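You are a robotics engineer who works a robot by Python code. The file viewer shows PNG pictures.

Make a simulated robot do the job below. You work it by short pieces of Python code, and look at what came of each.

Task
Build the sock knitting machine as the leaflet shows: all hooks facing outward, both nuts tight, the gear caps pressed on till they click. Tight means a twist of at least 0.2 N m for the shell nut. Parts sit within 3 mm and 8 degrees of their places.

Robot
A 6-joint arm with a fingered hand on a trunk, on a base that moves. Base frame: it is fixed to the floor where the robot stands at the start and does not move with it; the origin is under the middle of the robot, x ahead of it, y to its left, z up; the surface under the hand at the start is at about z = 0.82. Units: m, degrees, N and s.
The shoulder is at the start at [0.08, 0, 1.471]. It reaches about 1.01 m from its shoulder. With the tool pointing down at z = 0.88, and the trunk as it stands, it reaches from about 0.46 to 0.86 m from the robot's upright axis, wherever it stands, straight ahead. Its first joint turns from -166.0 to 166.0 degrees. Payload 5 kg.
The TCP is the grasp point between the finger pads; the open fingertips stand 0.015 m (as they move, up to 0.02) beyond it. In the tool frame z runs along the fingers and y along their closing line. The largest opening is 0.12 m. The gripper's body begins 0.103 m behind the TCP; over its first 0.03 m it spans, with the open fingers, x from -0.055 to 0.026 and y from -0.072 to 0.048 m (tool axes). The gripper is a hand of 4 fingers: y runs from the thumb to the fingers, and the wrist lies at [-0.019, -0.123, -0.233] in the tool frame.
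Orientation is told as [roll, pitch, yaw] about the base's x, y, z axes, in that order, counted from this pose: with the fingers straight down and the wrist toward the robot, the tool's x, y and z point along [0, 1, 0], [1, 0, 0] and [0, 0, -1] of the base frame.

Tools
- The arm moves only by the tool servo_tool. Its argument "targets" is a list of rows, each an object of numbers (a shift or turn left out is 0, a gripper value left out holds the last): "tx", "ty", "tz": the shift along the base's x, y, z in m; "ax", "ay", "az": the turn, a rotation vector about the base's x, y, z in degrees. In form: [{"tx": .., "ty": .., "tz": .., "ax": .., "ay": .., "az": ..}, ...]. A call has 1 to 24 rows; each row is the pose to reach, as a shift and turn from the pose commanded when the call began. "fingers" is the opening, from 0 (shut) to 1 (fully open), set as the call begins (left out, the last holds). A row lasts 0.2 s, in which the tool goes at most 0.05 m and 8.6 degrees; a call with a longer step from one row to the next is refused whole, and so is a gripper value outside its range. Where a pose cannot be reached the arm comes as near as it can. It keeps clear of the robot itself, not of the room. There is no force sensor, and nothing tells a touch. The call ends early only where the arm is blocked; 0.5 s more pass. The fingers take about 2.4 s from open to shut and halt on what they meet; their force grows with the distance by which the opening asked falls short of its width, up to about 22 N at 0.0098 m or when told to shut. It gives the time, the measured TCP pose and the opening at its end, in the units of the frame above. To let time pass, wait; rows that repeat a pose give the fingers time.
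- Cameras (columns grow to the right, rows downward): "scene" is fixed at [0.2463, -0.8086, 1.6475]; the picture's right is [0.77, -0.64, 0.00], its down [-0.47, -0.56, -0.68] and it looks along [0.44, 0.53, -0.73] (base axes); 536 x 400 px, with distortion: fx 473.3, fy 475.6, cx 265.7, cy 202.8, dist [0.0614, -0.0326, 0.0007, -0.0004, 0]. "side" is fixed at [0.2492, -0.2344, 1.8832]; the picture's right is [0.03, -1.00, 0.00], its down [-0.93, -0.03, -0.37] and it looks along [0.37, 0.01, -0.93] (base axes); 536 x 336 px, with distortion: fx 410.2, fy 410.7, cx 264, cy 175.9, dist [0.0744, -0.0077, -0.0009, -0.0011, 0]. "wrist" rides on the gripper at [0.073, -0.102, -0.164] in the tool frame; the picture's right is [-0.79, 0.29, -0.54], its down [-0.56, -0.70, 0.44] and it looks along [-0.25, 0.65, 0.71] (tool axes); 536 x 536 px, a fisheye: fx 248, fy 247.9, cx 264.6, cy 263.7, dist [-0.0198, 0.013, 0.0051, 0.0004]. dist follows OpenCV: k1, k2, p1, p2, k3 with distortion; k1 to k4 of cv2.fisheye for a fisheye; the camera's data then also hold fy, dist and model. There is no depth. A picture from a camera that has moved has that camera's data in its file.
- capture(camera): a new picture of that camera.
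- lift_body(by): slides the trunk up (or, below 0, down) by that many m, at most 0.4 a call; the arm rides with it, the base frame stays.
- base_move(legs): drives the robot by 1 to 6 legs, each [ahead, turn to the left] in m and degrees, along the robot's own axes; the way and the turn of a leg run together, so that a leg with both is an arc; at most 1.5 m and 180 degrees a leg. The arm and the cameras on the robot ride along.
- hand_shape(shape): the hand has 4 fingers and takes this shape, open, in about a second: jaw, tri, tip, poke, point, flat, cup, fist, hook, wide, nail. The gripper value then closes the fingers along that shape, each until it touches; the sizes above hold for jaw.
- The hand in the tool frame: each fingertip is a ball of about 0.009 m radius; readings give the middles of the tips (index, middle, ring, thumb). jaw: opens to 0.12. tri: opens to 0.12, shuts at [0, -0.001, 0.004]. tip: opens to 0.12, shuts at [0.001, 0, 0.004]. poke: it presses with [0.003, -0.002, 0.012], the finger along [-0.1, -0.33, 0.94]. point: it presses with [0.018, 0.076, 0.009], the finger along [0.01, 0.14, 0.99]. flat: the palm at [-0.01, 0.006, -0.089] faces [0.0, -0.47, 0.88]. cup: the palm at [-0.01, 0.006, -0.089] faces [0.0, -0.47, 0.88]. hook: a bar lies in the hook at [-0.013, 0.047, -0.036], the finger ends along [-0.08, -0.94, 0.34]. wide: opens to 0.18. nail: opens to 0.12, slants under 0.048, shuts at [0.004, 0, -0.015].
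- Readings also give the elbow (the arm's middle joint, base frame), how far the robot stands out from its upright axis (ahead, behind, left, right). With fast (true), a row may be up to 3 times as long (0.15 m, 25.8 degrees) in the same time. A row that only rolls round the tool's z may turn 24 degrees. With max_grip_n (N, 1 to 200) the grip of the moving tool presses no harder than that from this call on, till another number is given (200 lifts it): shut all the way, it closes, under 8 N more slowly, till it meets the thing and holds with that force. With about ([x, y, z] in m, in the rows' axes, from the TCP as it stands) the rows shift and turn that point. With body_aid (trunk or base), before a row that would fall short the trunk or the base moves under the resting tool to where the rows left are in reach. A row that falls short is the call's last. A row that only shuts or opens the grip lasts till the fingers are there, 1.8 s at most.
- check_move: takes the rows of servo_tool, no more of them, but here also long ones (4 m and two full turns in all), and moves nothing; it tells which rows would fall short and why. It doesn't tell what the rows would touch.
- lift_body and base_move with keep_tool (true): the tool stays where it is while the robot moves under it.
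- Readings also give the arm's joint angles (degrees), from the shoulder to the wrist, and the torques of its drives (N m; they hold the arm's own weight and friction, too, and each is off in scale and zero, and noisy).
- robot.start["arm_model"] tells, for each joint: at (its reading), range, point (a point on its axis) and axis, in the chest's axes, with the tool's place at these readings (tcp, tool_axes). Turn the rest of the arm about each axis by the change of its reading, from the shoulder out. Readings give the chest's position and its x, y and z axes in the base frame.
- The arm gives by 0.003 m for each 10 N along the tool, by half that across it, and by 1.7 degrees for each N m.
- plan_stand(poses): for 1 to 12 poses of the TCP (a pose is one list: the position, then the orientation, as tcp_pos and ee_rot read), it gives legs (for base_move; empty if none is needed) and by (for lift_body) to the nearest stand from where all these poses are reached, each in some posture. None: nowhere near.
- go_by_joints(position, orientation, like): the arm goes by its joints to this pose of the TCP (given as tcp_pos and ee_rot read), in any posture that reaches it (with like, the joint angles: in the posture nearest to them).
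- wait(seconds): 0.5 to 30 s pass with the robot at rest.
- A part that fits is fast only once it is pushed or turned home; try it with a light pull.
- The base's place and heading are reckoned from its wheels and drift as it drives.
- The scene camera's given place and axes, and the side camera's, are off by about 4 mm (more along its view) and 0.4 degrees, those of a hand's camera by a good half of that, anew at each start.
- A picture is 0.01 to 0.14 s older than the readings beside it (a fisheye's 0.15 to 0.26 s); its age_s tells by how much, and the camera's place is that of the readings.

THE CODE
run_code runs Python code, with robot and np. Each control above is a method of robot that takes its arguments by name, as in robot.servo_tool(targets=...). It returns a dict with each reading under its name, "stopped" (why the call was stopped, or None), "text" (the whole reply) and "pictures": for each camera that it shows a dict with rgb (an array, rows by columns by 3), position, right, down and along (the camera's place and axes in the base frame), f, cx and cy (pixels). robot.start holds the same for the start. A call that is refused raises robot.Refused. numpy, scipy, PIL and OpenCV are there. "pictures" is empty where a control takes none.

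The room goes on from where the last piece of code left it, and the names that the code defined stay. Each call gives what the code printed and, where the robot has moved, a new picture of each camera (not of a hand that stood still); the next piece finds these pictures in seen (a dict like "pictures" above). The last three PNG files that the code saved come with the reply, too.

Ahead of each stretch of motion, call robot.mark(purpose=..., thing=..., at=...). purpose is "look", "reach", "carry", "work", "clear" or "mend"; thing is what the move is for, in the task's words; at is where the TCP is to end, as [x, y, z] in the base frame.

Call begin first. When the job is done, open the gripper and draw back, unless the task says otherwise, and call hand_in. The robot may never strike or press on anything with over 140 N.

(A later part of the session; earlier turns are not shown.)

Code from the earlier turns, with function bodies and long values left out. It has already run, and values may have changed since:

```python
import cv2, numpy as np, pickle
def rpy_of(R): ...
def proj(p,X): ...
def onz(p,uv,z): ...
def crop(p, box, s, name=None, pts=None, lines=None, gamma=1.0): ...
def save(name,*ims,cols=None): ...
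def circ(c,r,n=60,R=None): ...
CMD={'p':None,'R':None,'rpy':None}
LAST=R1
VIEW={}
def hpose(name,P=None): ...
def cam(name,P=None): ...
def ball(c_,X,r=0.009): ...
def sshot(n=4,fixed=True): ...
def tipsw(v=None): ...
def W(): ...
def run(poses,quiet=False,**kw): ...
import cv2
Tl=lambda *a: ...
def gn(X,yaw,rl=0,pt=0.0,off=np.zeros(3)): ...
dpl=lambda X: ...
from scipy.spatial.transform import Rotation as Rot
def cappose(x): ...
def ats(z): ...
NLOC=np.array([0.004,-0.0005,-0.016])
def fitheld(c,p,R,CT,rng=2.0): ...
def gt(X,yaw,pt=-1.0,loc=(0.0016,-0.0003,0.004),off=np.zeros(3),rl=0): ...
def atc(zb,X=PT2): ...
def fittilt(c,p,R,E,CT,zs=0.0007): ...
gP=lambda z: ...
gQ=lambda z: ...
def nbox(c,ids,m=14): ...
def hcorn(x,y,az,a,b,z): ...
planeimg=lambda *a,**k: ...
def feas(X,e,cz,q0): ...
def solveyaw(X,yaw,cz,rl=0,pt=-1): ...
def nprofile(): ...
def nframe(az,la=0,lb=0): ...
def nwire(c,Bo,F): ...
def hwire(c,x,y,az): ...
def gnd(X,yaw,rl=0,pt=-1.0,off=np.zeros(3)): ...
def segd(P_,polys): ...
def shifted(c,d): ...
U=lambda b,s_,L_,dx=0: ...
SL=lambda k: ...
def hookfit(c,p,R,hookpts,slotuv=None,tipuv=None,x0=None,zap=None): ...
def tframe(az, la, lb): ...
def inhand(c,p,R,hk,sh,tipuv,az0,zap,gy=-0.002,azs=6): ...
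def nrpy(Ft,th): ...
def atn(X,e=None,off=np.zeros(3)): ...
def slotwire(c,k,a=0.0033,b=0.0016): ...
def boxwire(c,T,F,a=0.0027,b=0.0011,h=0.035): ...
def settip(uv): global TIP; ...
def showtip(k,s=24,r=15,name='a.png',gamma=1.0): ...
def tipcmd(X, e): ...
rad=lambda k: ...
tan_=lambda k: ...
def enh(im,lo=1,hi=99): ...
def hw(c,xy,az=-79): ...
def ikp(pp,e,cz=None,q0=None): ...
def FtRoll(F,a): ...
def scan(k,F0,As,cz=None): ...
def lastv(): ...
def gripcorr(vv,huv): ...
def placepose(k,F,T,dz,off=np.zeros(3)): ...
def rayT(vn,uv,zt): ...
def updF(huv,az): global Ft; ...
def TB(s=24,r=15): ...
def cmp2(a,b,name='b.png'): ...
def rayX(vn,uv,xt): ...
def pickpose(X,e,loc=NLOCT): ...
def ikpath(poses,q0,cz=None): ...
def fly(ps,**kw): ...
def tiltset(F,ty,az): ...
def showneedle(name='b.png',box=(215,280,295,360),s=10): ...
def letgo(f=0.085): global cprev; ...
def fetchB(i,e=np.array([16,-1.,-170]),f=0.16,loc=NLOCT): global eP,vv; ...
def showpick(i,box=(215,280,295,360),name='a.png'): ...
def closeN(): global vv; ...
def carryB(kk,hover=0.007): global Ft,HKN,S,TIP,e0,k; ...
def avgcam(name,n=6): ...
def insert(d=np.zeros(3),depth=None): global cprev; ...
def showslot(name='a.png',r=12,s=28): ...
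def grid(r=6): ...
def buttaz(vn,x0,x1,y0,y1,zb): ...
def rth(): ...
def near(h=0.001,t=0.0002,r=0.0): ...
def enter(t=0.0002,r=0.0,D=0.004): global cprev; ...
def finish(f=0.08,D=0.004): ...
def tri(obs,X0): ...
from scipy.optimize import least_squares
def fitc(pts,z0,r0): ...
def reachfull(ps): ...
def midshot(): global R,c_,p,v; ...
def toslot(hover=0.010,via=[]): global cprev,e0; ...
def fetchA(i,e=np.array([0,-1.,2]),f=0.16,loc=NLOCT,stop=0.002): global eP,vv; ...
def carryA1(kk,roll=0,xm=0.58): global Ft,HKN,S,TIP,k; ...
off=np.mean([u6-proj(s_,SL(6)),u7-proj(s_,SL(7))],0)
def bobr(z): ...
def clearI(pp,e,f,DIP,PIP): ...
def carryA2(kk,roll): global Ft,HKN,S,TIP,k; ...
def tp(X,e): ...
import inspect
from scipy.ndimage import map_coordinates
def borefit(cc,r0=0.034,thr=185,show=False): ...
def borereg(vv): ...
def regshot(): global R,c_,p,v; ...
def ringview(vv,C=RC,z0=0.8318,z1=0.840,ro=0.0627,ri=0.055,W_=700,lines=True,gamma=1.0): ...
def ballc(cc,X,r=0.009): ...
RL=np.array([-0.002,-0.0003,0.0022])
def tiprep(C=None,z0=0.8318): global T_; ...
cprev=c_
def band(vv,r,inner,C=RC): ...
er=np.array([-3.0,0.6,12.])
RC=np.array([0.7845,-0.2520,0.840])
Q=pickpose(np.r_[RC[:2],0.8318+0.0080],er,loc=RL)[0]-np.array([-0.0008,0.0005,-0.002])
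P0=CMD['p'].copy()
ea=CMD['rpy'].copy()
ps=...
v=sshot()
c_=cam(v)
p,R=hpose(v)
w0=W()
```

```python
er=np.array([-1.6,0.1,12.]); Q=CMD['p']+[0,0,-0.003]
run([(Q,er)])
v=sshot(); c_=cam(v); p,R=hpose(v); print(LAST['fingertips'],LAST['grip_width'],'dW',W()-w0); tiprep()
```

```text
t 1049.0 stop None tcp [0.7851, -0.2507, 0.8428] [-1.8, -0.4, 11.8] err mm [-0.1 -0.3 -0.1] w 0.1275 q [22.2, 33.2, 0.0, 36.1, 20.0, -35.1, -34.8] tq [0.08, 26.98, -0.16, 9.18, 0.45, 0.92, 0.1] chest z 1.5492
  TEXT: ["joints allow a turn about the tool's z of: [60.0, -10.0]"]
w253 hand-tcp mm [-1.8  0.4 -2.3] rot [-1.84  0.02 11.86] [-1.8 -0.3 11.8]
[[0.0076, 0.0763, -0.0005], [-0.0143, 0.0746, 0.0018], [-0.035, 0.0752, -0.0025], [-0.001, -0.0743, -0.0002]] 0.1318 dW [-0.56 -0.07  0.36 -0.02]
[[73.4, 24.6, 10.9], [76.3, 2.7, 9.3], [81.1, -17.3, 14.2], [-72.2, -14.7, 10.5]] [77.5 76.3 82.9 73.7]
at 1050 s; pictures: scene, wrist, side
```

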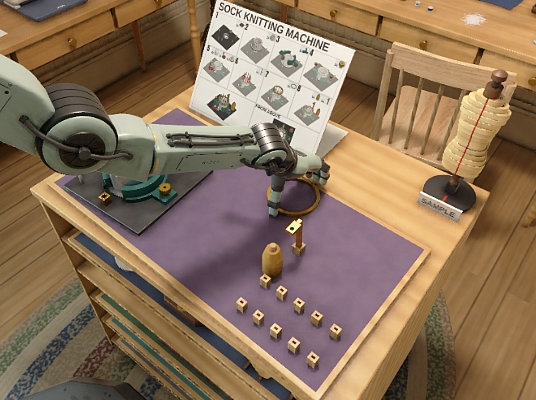

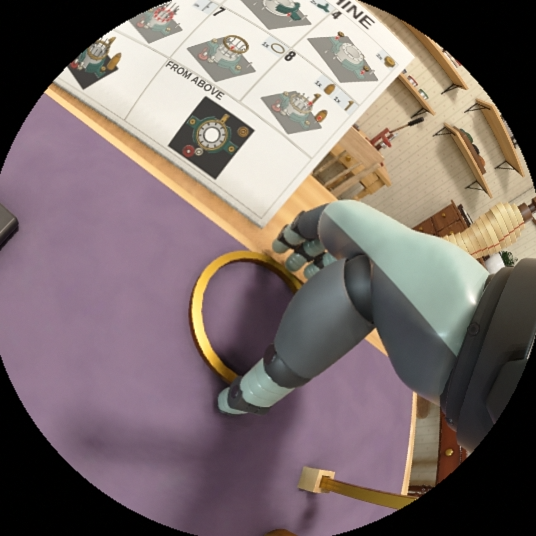

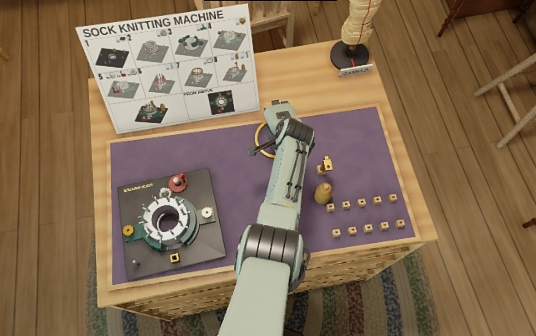

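```python
def ringedges(cc,C,Rr=np.eye(3),angs=None,ro=0.0627,ri=0.0552):
    # edge points of the ring's top face (yellow against darker / purple)
    g=cc['rgb'].astype(float); yel=(g[...,0]+g[...,1])/2-g[...,2]; out=[]
    ss=np.arange(-0.003,0.00301,0.0001)
    for a in np.radians(angs):
        d=Rr@np.array([np.cos(a),np.sin(a),0])
        for j,(r,sg) in enumerate(((ro,1),(ri,-1))):
            X=C+np.outer(r+sg*ss,d); u=proj(cc,X)
            pr=map_coordinates(yel,[u[:,1],u[:,0]],order=1); hi=pr[:8].mean(); lo=pr[-8:].mean()
            if hi>75 and hi-lo>50:
                t=(hi+lo)/2; i=np.where(pr>t)[0][-1]
                if i<len(ss)-1:
                    f=(pr[i]-t)/(pr[i]-pr[i+1]); out.append((j,a,*(u[i]*(1-f)+u[i+1]*f)))
    return np.array(out)
def ringfit(cc,C,a0,Rr=np.eye(3),tilt=False,rng=(25,160)):
    C=C.copy(); x=np.zeros(5); Rn=Rr
    for it in range(3):
        E=ringedges(cc,C,Rn,np.arange(a0+rng[0],a0+rng[1],2.0))
        o=np.array(cc['position']); D=np.array([onz(cc,e[2:],0.5)-o for e in E])
        def f(x):
            Rx=Rot.from_rotvec([x[3],x[4],0]).as_matrix()@Rn if tilt else Rn; n=Rx[:,2]; Cx=C+x[:3]
            X=o+D*((Cx-o)@n/(D@n))[:,None]
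            return np.linalg.norm(X-Cx,axis=1)-np.where(E[:,0]==0,0.0627,0.0552)
        r=least_squares(f,np.zeros(5),loss='soft_l1',f_scale=0.0003,x_scale=[.001]*3+[.02]*2)
        C=C+r.x[:3]
        if tilt: Rn=Rot.from_rotvec([r.x[3],r.x[4],0]).as_matrix()@Rn
    return C,Rn,len(E),r.fun.std()
FT={'w248':[[0.0085,0.0738,0.0006],[-0.0143,0.0751,0.0015],[-0.0002,-0.0755,-0.0016]],'w249':[[0.0085,0.0738,0.0006],[-0.0143,0.0751,0.0015],[-0.0002,-0.0755,-0.0016]],
'w250':[[0.0081,0.0668,0.0033],[-0.0138,0.069,0.0049],[-0.0002,-0.0713,0.0025]],'w251':[[0.0079,0.0674,0.0043],[-0.0143,0.0674,0.0033],[0.0,-0.0681,0.0031]],
'w252':[[0.008,0.0722,0.0031],[-0.0143,0.0746,0.0018],[-0.0004,-0.0745,-0.0005]],'w253':[[0.0076,0.0763,-0.0005],[-0.0143,0.0746,0.0018],[-0.001,-0.0743,-0.0002]]}
for vv in ['w246','w247']+list(FT):
    pp,RR=hpose(vv); a0=rpy_of(RR)[2]
    C,_,n,s=ringfit(cam(vv),RC,a0,rng=(25,160)); print(vv,((C-RC)*1000).round(2),n,round(s*1000,2),end=' ')
    if vv in FT:
        T=pp+np.array(FT[vv])@RR.T-C; print('r',(np.hypot(T[:,0],T[:,1])*1000).round(1),'z over ring bottom',(T[:,2]*1000+8).round(1),end='')
    print()
save('a.png',crop(cam('w252'),(250,215,330,305),9),crop(c_,(250,215,330,305),9))
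```

```text
w246 [-0.25 -0.09 -0.33] 125 0.29 
w247 [-0.21 -0.29  0.1 ] 119 0.46 
w248 [ 0.38 -0.04 -0.07] 125 0.23 r [75.1 76.7 75. ] z over ring bottom [12.7 13.1 13.1]
w249 [ 0.37 -0.39 -0.9 ] 125 0.22 r [75.2 76.7 74.9] z over ring bottom [ 9.9 10.4 10.3]
w250 [-0.08  0.11  0.07] 125 0.24 r [68.7 71.1 70.2] z over ring bottom [10.7 10.5  9. ]
w251 [-0.29  0.04  0.65] 125 0.28 r [67.7 68.2 68.5] z over ring bottom [19.6 22.  19.2]
w252 [0.45 0.12 0.56] 132 0.36 r [72.9 75.9 74.3] z over ring bottom [ 7.9 10.5 13.2]
w253 [-0.01 -0.52  1.32] 132 0.45 r [77.6 76.4 73.6] z over ring bottom [9.4 7.8 9. ]
at 1050 s; pictures: a.png
```

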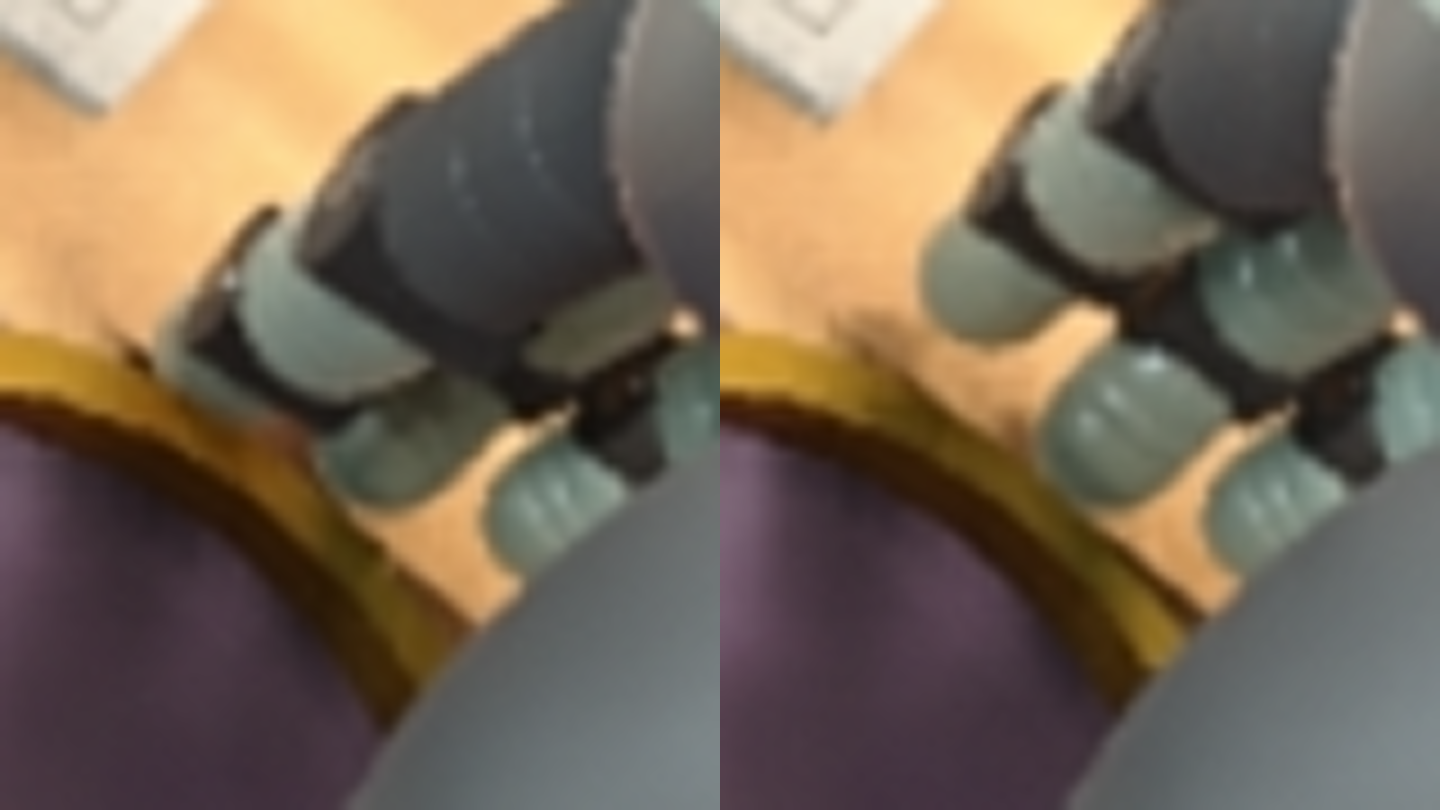

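```python
er=np.array([-2.0,0.4,12.]); w0=W()
run([(CMD['p']+[-0.0008,0,0.0003],er)]*2,fingers=0.63,max_grip_n=7)
def ringrep(tilt=False,C=None):
    global RCm,Rn
    a0=rpy_of(R)[2]; C=RC if C is None else C
    RCm,Rn,n,s=ringfit(c_,C,a0,tilt=tilt); T=(p+np.array(LAST['fingertips'])@R.T-RCm)@Rn
    print('ring',RCm.round(4),'tilt',np.degrees(Rot.from_matrix(Rn).as_rotvec()).round(1),n,round(s*1000,2),'in tool',(R.T@(RCm-p)*1000).round(1),'tips r',(np.hypot(T[:,0],T[:,1])*1000).round(1),'z',(T[:,2]*1000+8).round(1))
v=sshot(); c_=cam(v); p,R=hpose(v); print(LAST['fingertips'],LAST['grip_width'],'dW',W()-w0); ringrep()
save('a.png',crop(c_,(250,215,330,305),9),crop(c_,(200,345,300,425),8))
```

```text
t 1050.4 stop None tcp [0.7848, -0.2508, 0.842] [-2.1, 0.2, 11.7] err mm [ 0.4 -0.4 -1.2] w 0.1301 q [22.0, 33.3, 0.0, 36.2, 18.8, -35.6, -33.9] tq [0.36, 25.43, -0.01, 9.24, 0.43, 0.96, 0.08] chest z 1.5515
  TEXT: ["joints allow a turn about the tool's z of: [60.0, -10.0]"]
w254 hand-tcp mm [-1.3 -1.3 -0.7] rot [-2.17  0.3  11.83] [-2.2  0.2 11.7]
[[0.0084, 0.0708, 0.0029], [-0.0147, 0.0699, 0.0043], [-0.035, 0.0665, 0.0007], [0.0, -0.0686, 0.0034]] 0.1219 dW [ 0.15 -0.17 -4.66 -0.03]
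ring [ 0.7878 -0.2516  0.8412] tilt [0. 0. 0.] 130 0.42 in tool [-1.6  1.8  3. ] tips r [69.7 69.3 72.8 70.4] z [ 7.4  6.9 11.3  7.9]
at 1051 s; pictures: scene, wrist, side, a.png
```

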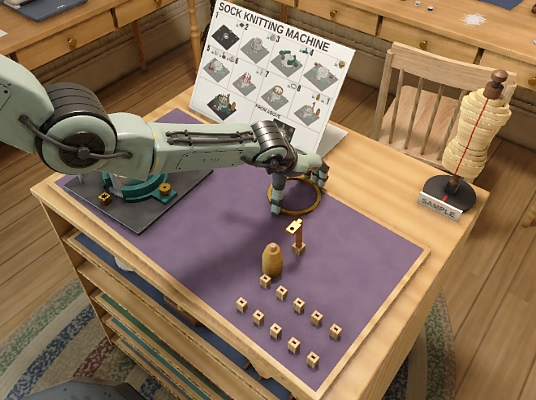

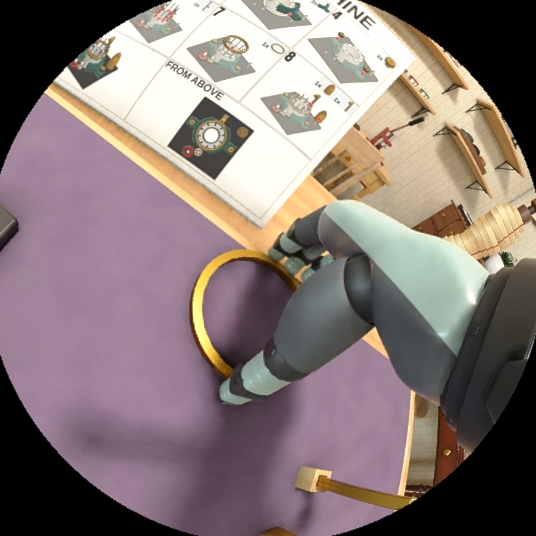

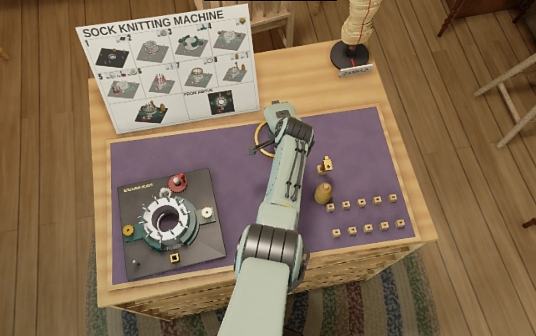

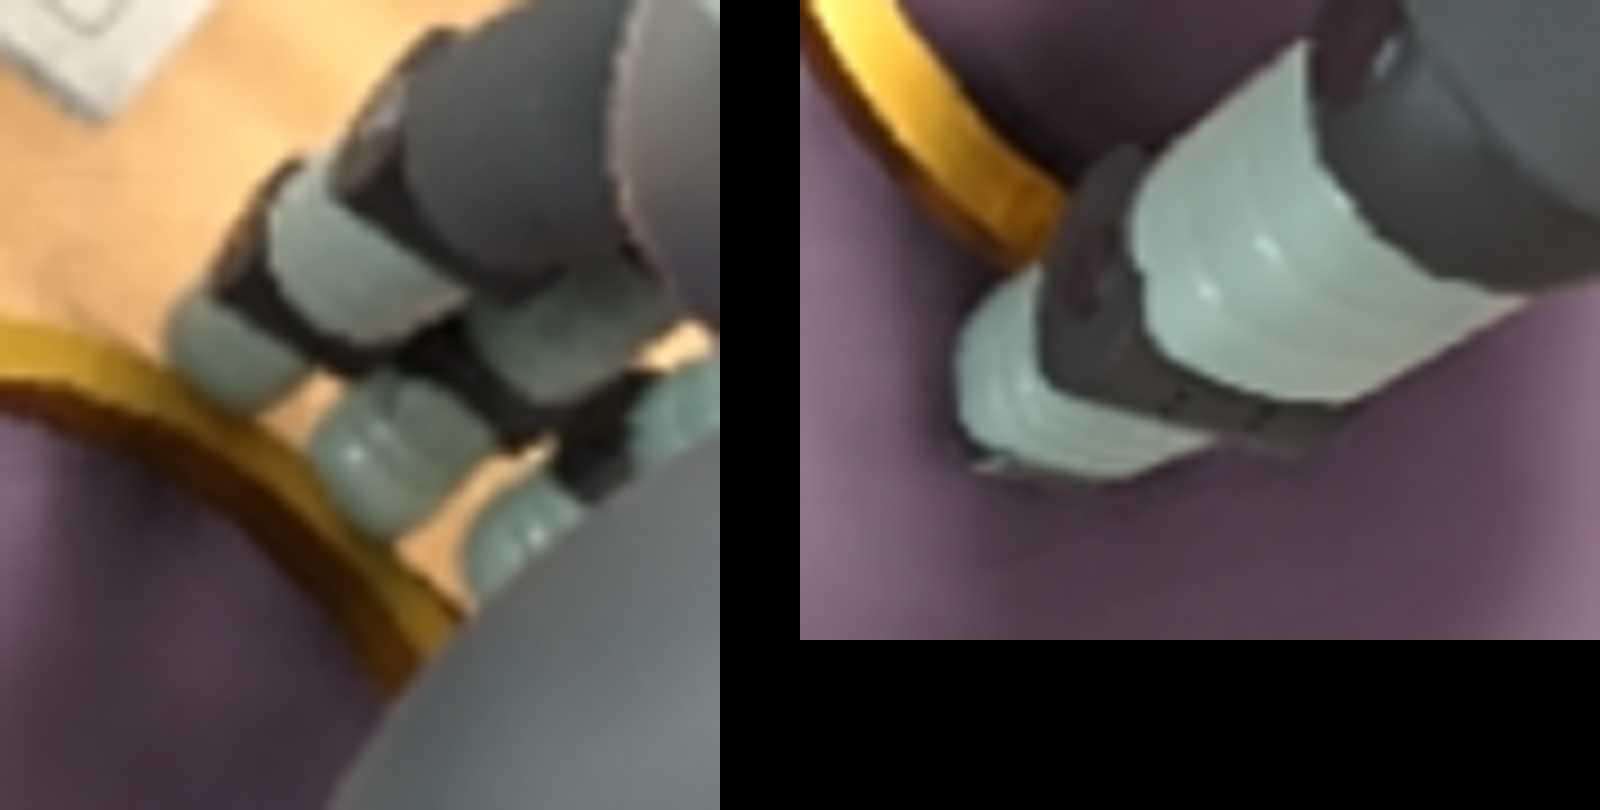

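```python
robot.mark(purpose='carry',thing='ring',at=[0.522,0.02,0.93])
cprev=c_; Q=CMD['p'].copy()
run([(Q+[0,0,0.0005],er),(Q+[0,0,0.0015],er),(Q+[0,0,0.004],er),(Q+[0,0,0.008],er),(Q+[0,0,0.015],er)])
v=sshot(); c_=cam(v); p,R=hpose(v); print(LAST['fingertips'],LAST['grip_width'],'dW',W()-w0)
save('a.png',crop(cprev,(175,235,315,425),5),crop(c_,(175,235,315,425),5))
ringrep(tilt=True,C=p+R@np.array([-0.0016,0.0018,0.003]))
```

```text
t 1052.4 stop None tcp [0.7826, -0.2514, 0.857] [-2.1, 0.4, 11.8] err mm [-1.8 -1.  -1.2] w 0.114 q [22.1, 31.2, 0.0, 42.6, 17.1, -39.8, -31.8] tq [0.27, 27.18, -0.45, 9.91, 0.54, 1.12, 0.06] chest z 1.5515
  TEXT: ["joints allow a turn about the tool's z of: [70.0, -20.0]"]
w255 hand-tcp mm [ 0.3  1.3 -0.4] rot [-2.2   0.34 11.83] [-2.1  0.4 11.8]
[[0.0074, 0.0649, 0.0047], [-0.014, 0.0657, 0.0054], [-0.0354, 0.0662, 0.0007], [-0.0002, -0.0666, 0.0032]] 0.1123 dW [ 0.6   0.11 -0.01  0.08]
ring [ 0.7765 -0.2519  0.8582] tilt [-5.4  4.2  0.2] 121 0.28 in tool [ 0.6 -6.6 -1.3] tips r [72.  74.  81.2 59.4] z [ 8.3  6.8 10.7 -1.5]
at 1053 s; pictures: scene, wrist, side, a.png
```

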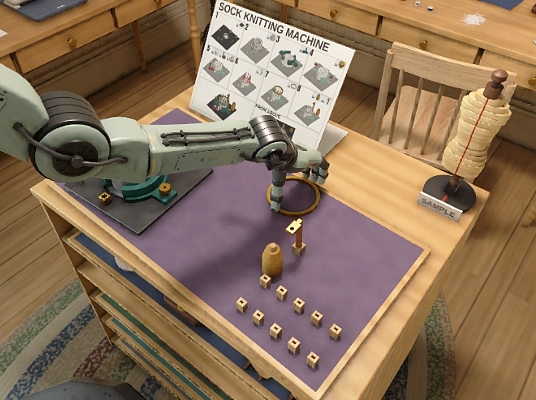

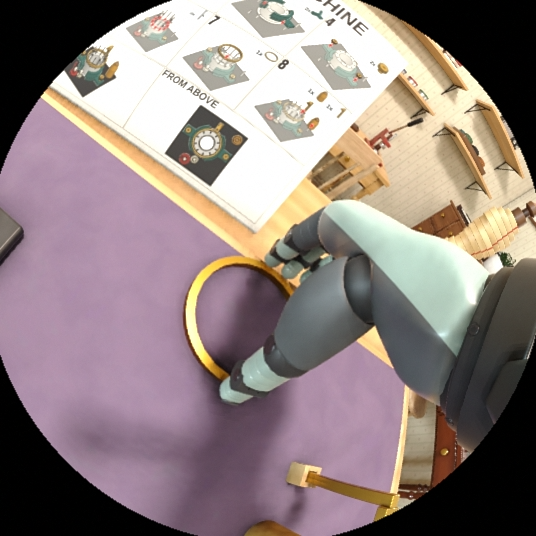

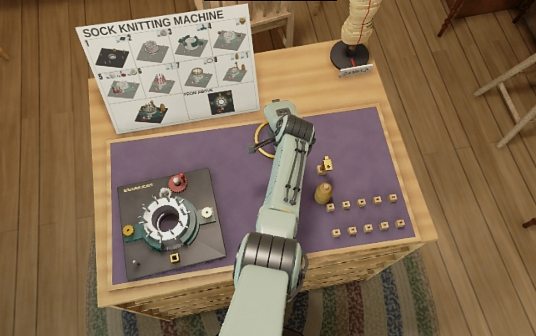

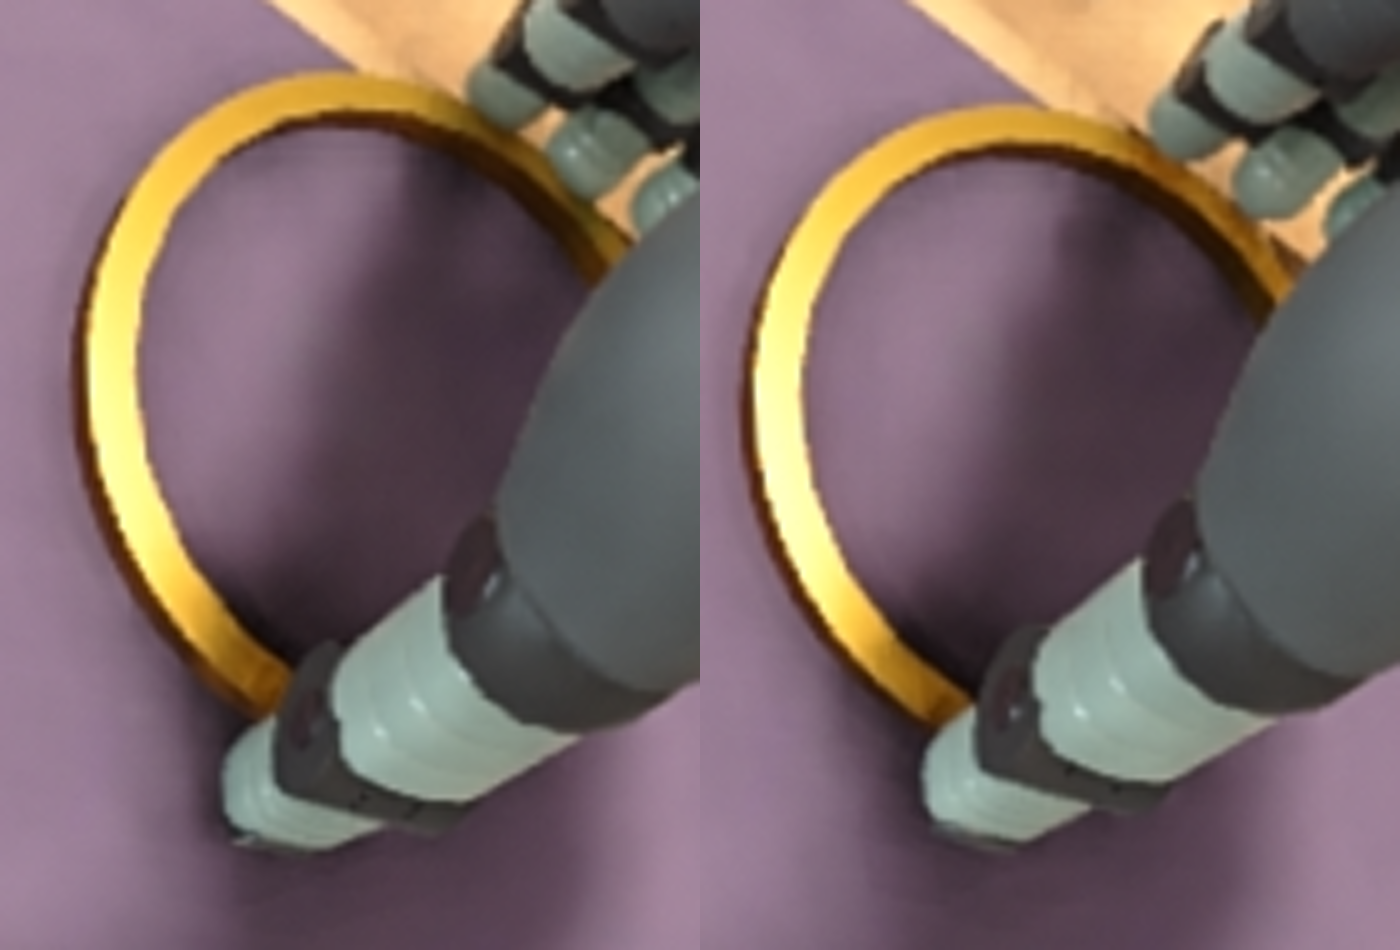

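```python
FT['w254']=[[0.0084,0.0708,0.0029],[-0.0147,0.0699,0.0043],[0.0,-0.0686,0.0034]]
FT['w255']=[[0.0074,0.0649,0.0047],[-0.014,0.0657,0.0054],[-0.0002,-0.0666,0.0032]]
ims=[];ims2=[]
for vv in ['w253','w254']:
    cc=cam(vv); pp,RR=hpose(vv); C,_,n,s=ringfit(cc,RC+[0.003*(vv>'w253'),0,0],12); T=pp+np.array(FT[vv])@RR.T
    Ls=[proj(cc,circ(C+[0,0,z],r,n=120)) for z,r in ((0,0.0627),(0,0.0552),(-0.008,0.0552))]+[ballc(cc,x) for x in T]
    ims.append(crop(cc,(255,230,315,290),12,lines=Ls)); ims2.append(crop(cc,(200,355,270,425),10,lines=Ls))
save('a.png',*ims); save('b.png',*ims2)
print(ringfit(c_,RC+[0.003,0,0],12))
```

```text
(array([ 0.7846, -0.2523,  0.8407]), array([[1., 0., 0.],
       [0., 1., 0.],
       [0., 0., 1.]]), 122, np.float64(0.00041774997215097645))
at 1053 s; pictures: a.png, b.png
```

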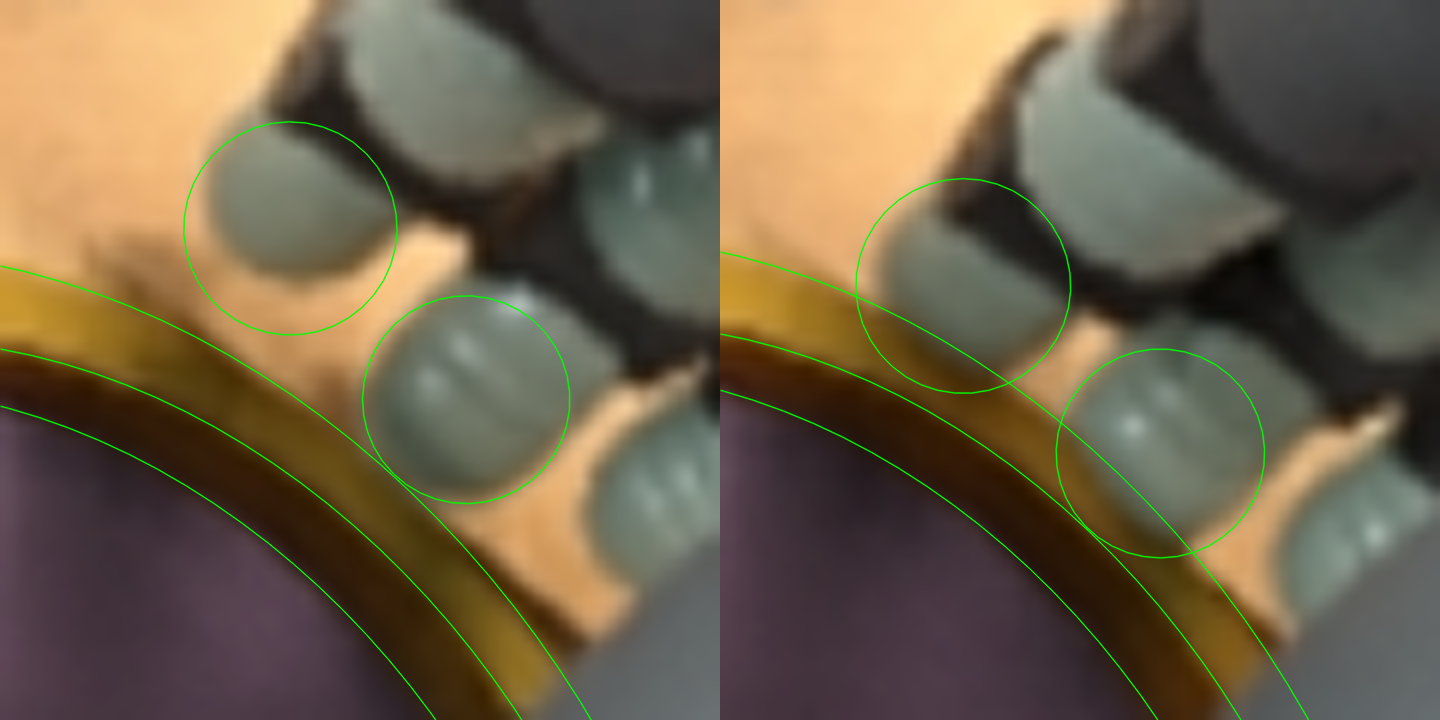

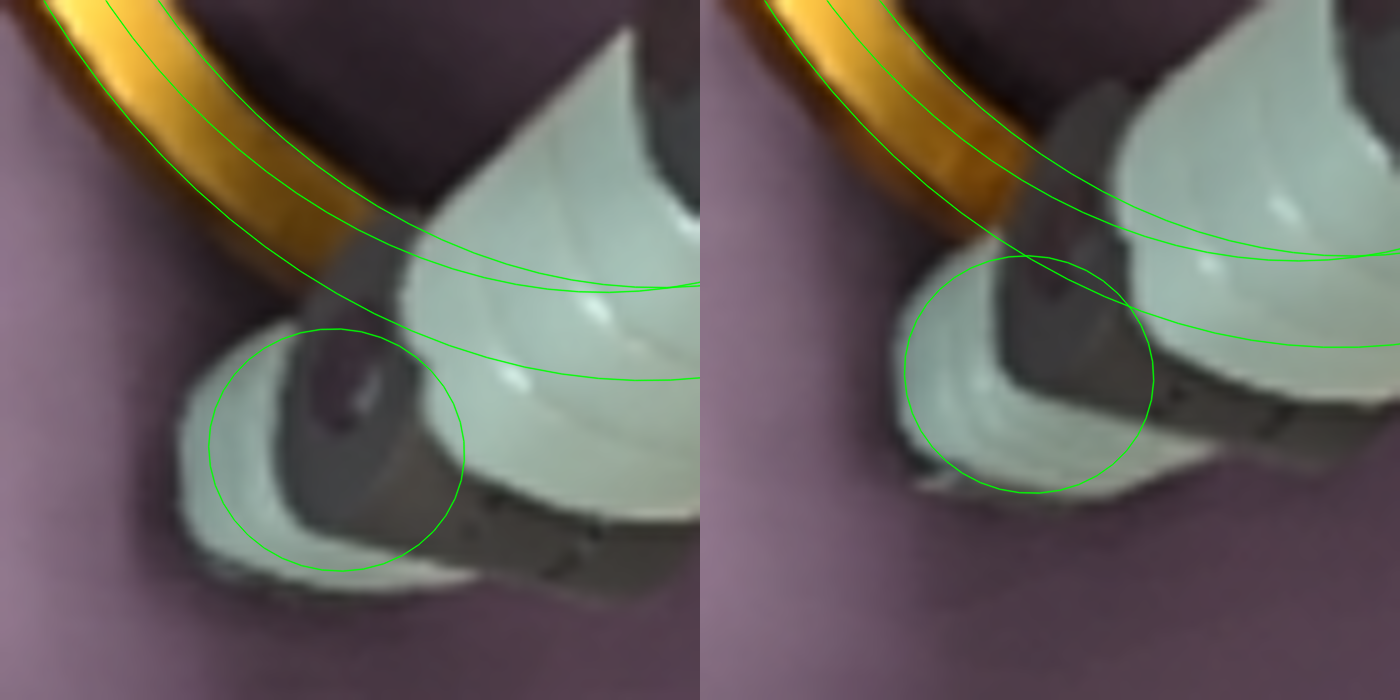

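```python
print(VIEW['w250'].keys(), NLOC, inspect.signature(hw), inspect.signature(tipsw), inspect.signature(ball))
print([k_ for k_ in VIEW if not k_.startswith('w')])
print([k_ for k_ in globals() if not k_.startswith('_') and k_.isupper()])
ims=[]; names=[]
for i in range(100,170):
    vv='w%d'%i
    if vv in VIEW:
        im=np.array(crop(cam(vv),(200,230,340,400),1)).copy(); cv2.putText(im,vv,(2,14),0,0.5,(0,255,0),1); ims.append(im)
save('a.png',*ims,cols=10)
```

```text
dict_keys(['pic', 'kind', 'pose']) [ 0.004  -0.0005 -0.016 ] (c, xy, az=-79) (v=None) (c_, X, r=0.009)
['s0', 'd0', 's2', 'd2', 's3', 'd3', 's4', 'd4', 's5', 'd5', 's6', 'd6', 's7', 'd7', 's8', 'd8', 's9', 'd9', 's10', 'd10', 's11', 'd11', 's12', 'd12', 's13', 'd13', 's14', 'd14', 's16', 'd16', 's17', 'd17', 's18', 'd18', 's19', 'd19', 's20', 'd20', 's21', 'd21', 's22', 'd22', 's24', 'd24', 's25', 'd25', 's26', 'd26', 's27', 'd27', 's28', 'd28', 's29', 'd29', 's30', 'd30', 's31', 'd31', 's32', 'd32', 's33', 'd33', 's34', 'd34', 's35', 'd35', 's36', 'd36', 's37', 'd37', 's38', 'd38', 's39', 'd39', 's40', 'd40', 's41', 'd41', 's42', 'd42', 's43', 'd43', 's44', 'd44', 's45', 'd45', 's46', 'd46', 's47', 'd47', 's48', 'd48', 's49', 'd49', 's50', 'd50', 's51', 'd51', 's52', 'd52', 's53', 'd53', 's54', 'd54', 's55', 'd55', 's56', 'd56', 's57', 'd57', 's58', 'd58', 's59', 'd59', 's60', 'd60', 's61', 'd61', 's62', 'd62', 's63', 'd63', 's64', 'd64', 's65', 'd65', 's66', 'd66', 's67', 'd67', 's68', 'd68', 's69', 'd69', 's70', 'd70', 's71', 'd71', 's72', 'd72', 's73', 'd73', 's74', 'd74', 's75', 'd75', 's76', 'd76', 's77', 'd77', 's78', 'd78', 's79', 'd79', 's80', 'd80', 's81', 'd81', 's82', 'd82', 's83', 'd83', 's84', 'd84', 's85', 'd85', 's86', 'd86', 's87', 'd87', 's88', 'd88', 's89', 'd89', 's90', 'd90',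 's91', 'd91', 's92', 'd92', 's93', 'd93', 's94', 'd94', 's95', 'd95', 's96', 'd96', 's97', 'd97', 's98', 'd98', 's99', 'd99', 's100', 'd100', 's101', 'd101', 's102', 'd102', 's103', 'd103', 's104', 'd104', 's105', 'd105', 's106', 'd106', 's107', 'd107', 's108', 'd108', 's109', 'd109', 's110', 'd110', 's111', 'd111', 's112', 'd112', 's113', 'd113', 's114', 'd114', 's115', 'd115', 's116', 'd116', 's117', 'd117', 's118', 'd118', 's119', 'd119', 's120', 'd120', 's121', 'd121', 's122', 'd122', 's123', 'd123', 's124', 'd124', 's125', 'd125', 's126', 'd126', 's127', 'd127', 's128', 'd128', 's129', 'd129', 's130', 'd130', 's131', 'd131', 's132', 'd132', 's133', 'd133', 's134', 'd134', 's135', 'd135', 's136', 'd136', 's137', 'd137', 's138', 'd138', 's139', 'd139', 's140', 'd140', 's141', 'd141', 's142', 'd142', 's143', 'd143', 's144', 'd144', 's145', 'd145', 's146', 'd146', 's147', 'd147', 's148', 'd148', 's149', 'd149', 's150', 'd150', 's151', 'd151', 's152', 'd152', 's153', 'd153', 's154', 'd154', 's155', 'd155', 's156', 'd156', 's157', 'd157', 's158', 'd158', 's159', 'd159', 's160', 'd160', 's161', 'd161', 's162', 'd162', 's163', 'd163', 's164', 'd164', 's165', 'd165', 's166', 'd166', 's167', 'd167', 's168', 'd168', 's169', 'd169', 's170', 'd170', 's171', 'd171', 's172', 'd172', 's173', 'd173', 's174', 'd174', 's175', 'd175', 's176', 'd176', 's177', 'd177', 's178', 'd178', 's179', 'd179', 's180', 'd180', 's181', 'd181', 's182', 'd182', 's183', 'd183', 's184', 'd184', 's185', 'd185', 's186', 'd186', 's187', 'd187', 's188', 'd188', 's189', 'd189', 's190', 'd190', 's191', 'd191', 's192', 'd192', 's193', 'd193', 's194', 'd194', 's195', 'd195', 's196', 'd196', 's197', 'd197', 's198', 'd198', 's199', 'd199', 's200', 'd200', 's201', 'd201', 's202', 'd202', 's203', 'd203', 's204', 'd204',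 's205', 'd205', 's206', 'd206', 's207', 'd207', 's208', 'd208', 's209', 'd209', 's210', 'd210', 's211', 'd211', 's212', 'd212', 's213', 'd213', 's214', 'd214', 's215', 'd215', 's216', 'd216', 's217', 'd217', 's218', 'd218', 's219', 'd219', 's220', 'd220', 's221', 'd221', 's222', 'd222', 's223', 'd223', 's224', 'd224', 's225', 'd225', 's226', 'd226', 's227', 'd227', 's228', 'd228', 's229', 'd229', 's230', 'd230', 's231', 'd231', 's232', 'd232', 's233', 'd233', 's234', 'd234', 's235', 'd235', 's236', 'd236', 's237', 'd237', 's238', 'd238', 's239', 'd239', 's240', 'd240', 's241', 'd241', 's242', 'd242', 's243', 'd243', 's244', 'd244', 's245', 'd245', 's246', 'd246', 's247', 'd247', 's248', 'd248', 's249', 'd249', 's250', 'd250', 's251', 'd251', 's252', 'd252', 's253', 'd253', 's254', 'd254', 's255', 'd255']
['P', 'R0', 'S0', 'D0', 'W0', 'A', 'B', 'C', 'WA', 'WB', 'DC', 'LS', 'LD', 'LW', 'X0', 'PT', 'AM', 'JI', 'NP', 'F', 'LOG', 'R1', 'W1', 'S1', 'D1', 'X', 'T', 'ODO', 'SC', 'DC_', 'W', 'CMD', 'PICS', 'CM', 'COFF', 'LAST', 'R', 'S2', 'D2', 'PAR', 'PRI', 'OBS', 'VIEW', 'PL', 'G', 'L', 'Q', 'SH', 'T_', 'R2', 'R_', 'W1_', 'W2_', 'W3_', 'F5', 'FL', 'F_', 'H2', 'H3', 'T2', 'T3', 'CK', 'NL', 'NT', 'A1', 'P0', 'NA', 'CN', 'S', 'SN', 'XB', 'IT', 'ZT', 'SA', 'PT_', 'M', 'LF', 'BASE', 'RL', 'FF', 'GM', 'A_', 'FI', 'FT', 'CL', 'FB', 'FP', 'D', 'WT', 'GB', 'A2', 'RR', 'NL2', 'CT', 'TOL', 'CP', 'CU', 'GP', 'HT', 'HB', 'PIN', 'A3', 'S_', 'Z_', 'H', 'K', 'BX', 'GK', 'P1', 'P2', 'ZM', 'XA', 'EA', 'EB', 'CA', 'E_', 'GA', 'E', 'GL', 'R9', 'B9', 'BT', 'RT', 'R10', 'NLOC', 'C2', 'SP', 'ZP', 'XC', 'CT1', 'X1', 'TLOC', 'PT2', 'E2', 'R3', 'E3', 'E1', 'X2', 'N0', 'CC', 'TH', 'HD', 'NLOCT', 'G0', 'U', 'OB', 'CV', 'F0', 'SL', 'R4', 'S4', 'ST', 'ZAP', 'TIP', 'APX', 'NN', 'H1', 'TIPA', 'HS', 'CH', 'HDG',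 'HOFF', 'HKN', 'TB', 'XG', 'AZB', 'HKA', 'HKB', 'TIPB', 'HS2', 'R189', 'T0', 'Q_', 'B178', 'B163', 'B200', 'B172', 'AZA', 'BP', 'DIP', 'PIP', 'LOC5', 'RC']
at 1053 s; pictures: a.png
```

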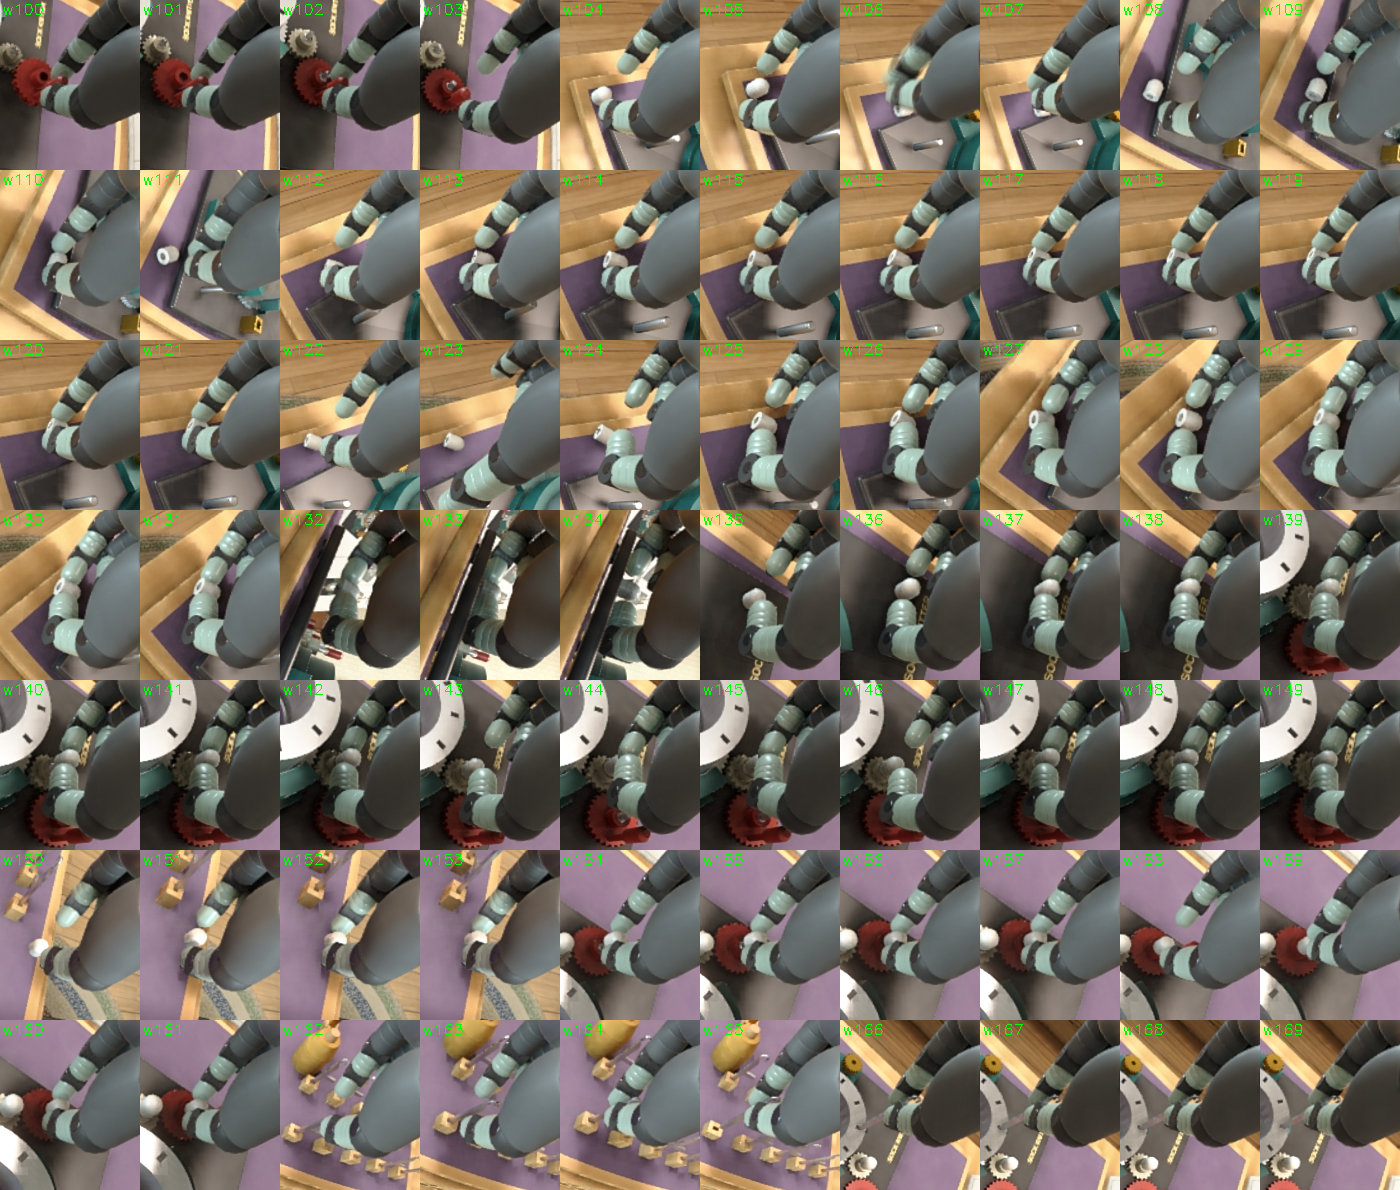

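```python
save('a.png',*[crop(cam(vv),(215,240,335,390),5) for vv in ('w124','w144','w123')])
ims=[]
for i in (124,129,131,132,133,134,135,137,139,144):
    cc=cam('s%d'%i); pp,RR=hpose('w%d'%i); u=proj(cc,(pp+RR@np.array([0,0,-0.035]))[None])[0]+off
    print(i,pp.round(3),np.round(rpy_of(RR)),u.round())
    b=np.round([max(u[0]-32,0),max(u[1]-32,0),max(u[0]-32,0)+64,max(u[1]-32,0)+64]).astype(int); ims.append(crop(cc,b,6,gamma=0.7))
save('b.png',*ims,cols=4)
```

```text
124 [0.424 0.153 0.871] [ 0.  0. 61.] [ 66. 143.]
129 [0.428 0.151 0.826] [ 0. -2. 34.] [ 74. 158.]
131 [0.428 0.151 0.831] [ 0. -2. 34.] [ 73. 156.]
132 [0.599 0.127 0.863] [-71.  -1.  22.] [131. 126.]
133 [0.599 0.126 0.852] [-71.  -1.  22.] [132. 130.]
134 [0.599 0.126 0.852] [-71.  -1.  22.] [132. 130.]
135 [0.594 0.143 0.86 ] [  0.  -1. 103.] [135. 121.]
137 [0.595 0.141 0.838] [  0.  -1. 102.] [137. 128.]
139 [0.609 0.043 0.874] [  0.  -1. 103.] [160. 135.]
144 [0.608 0.043 0.876] [ -0.  -1. 103.] [159. 134.]
at 1053 s; pictures: a.png, b.png
```

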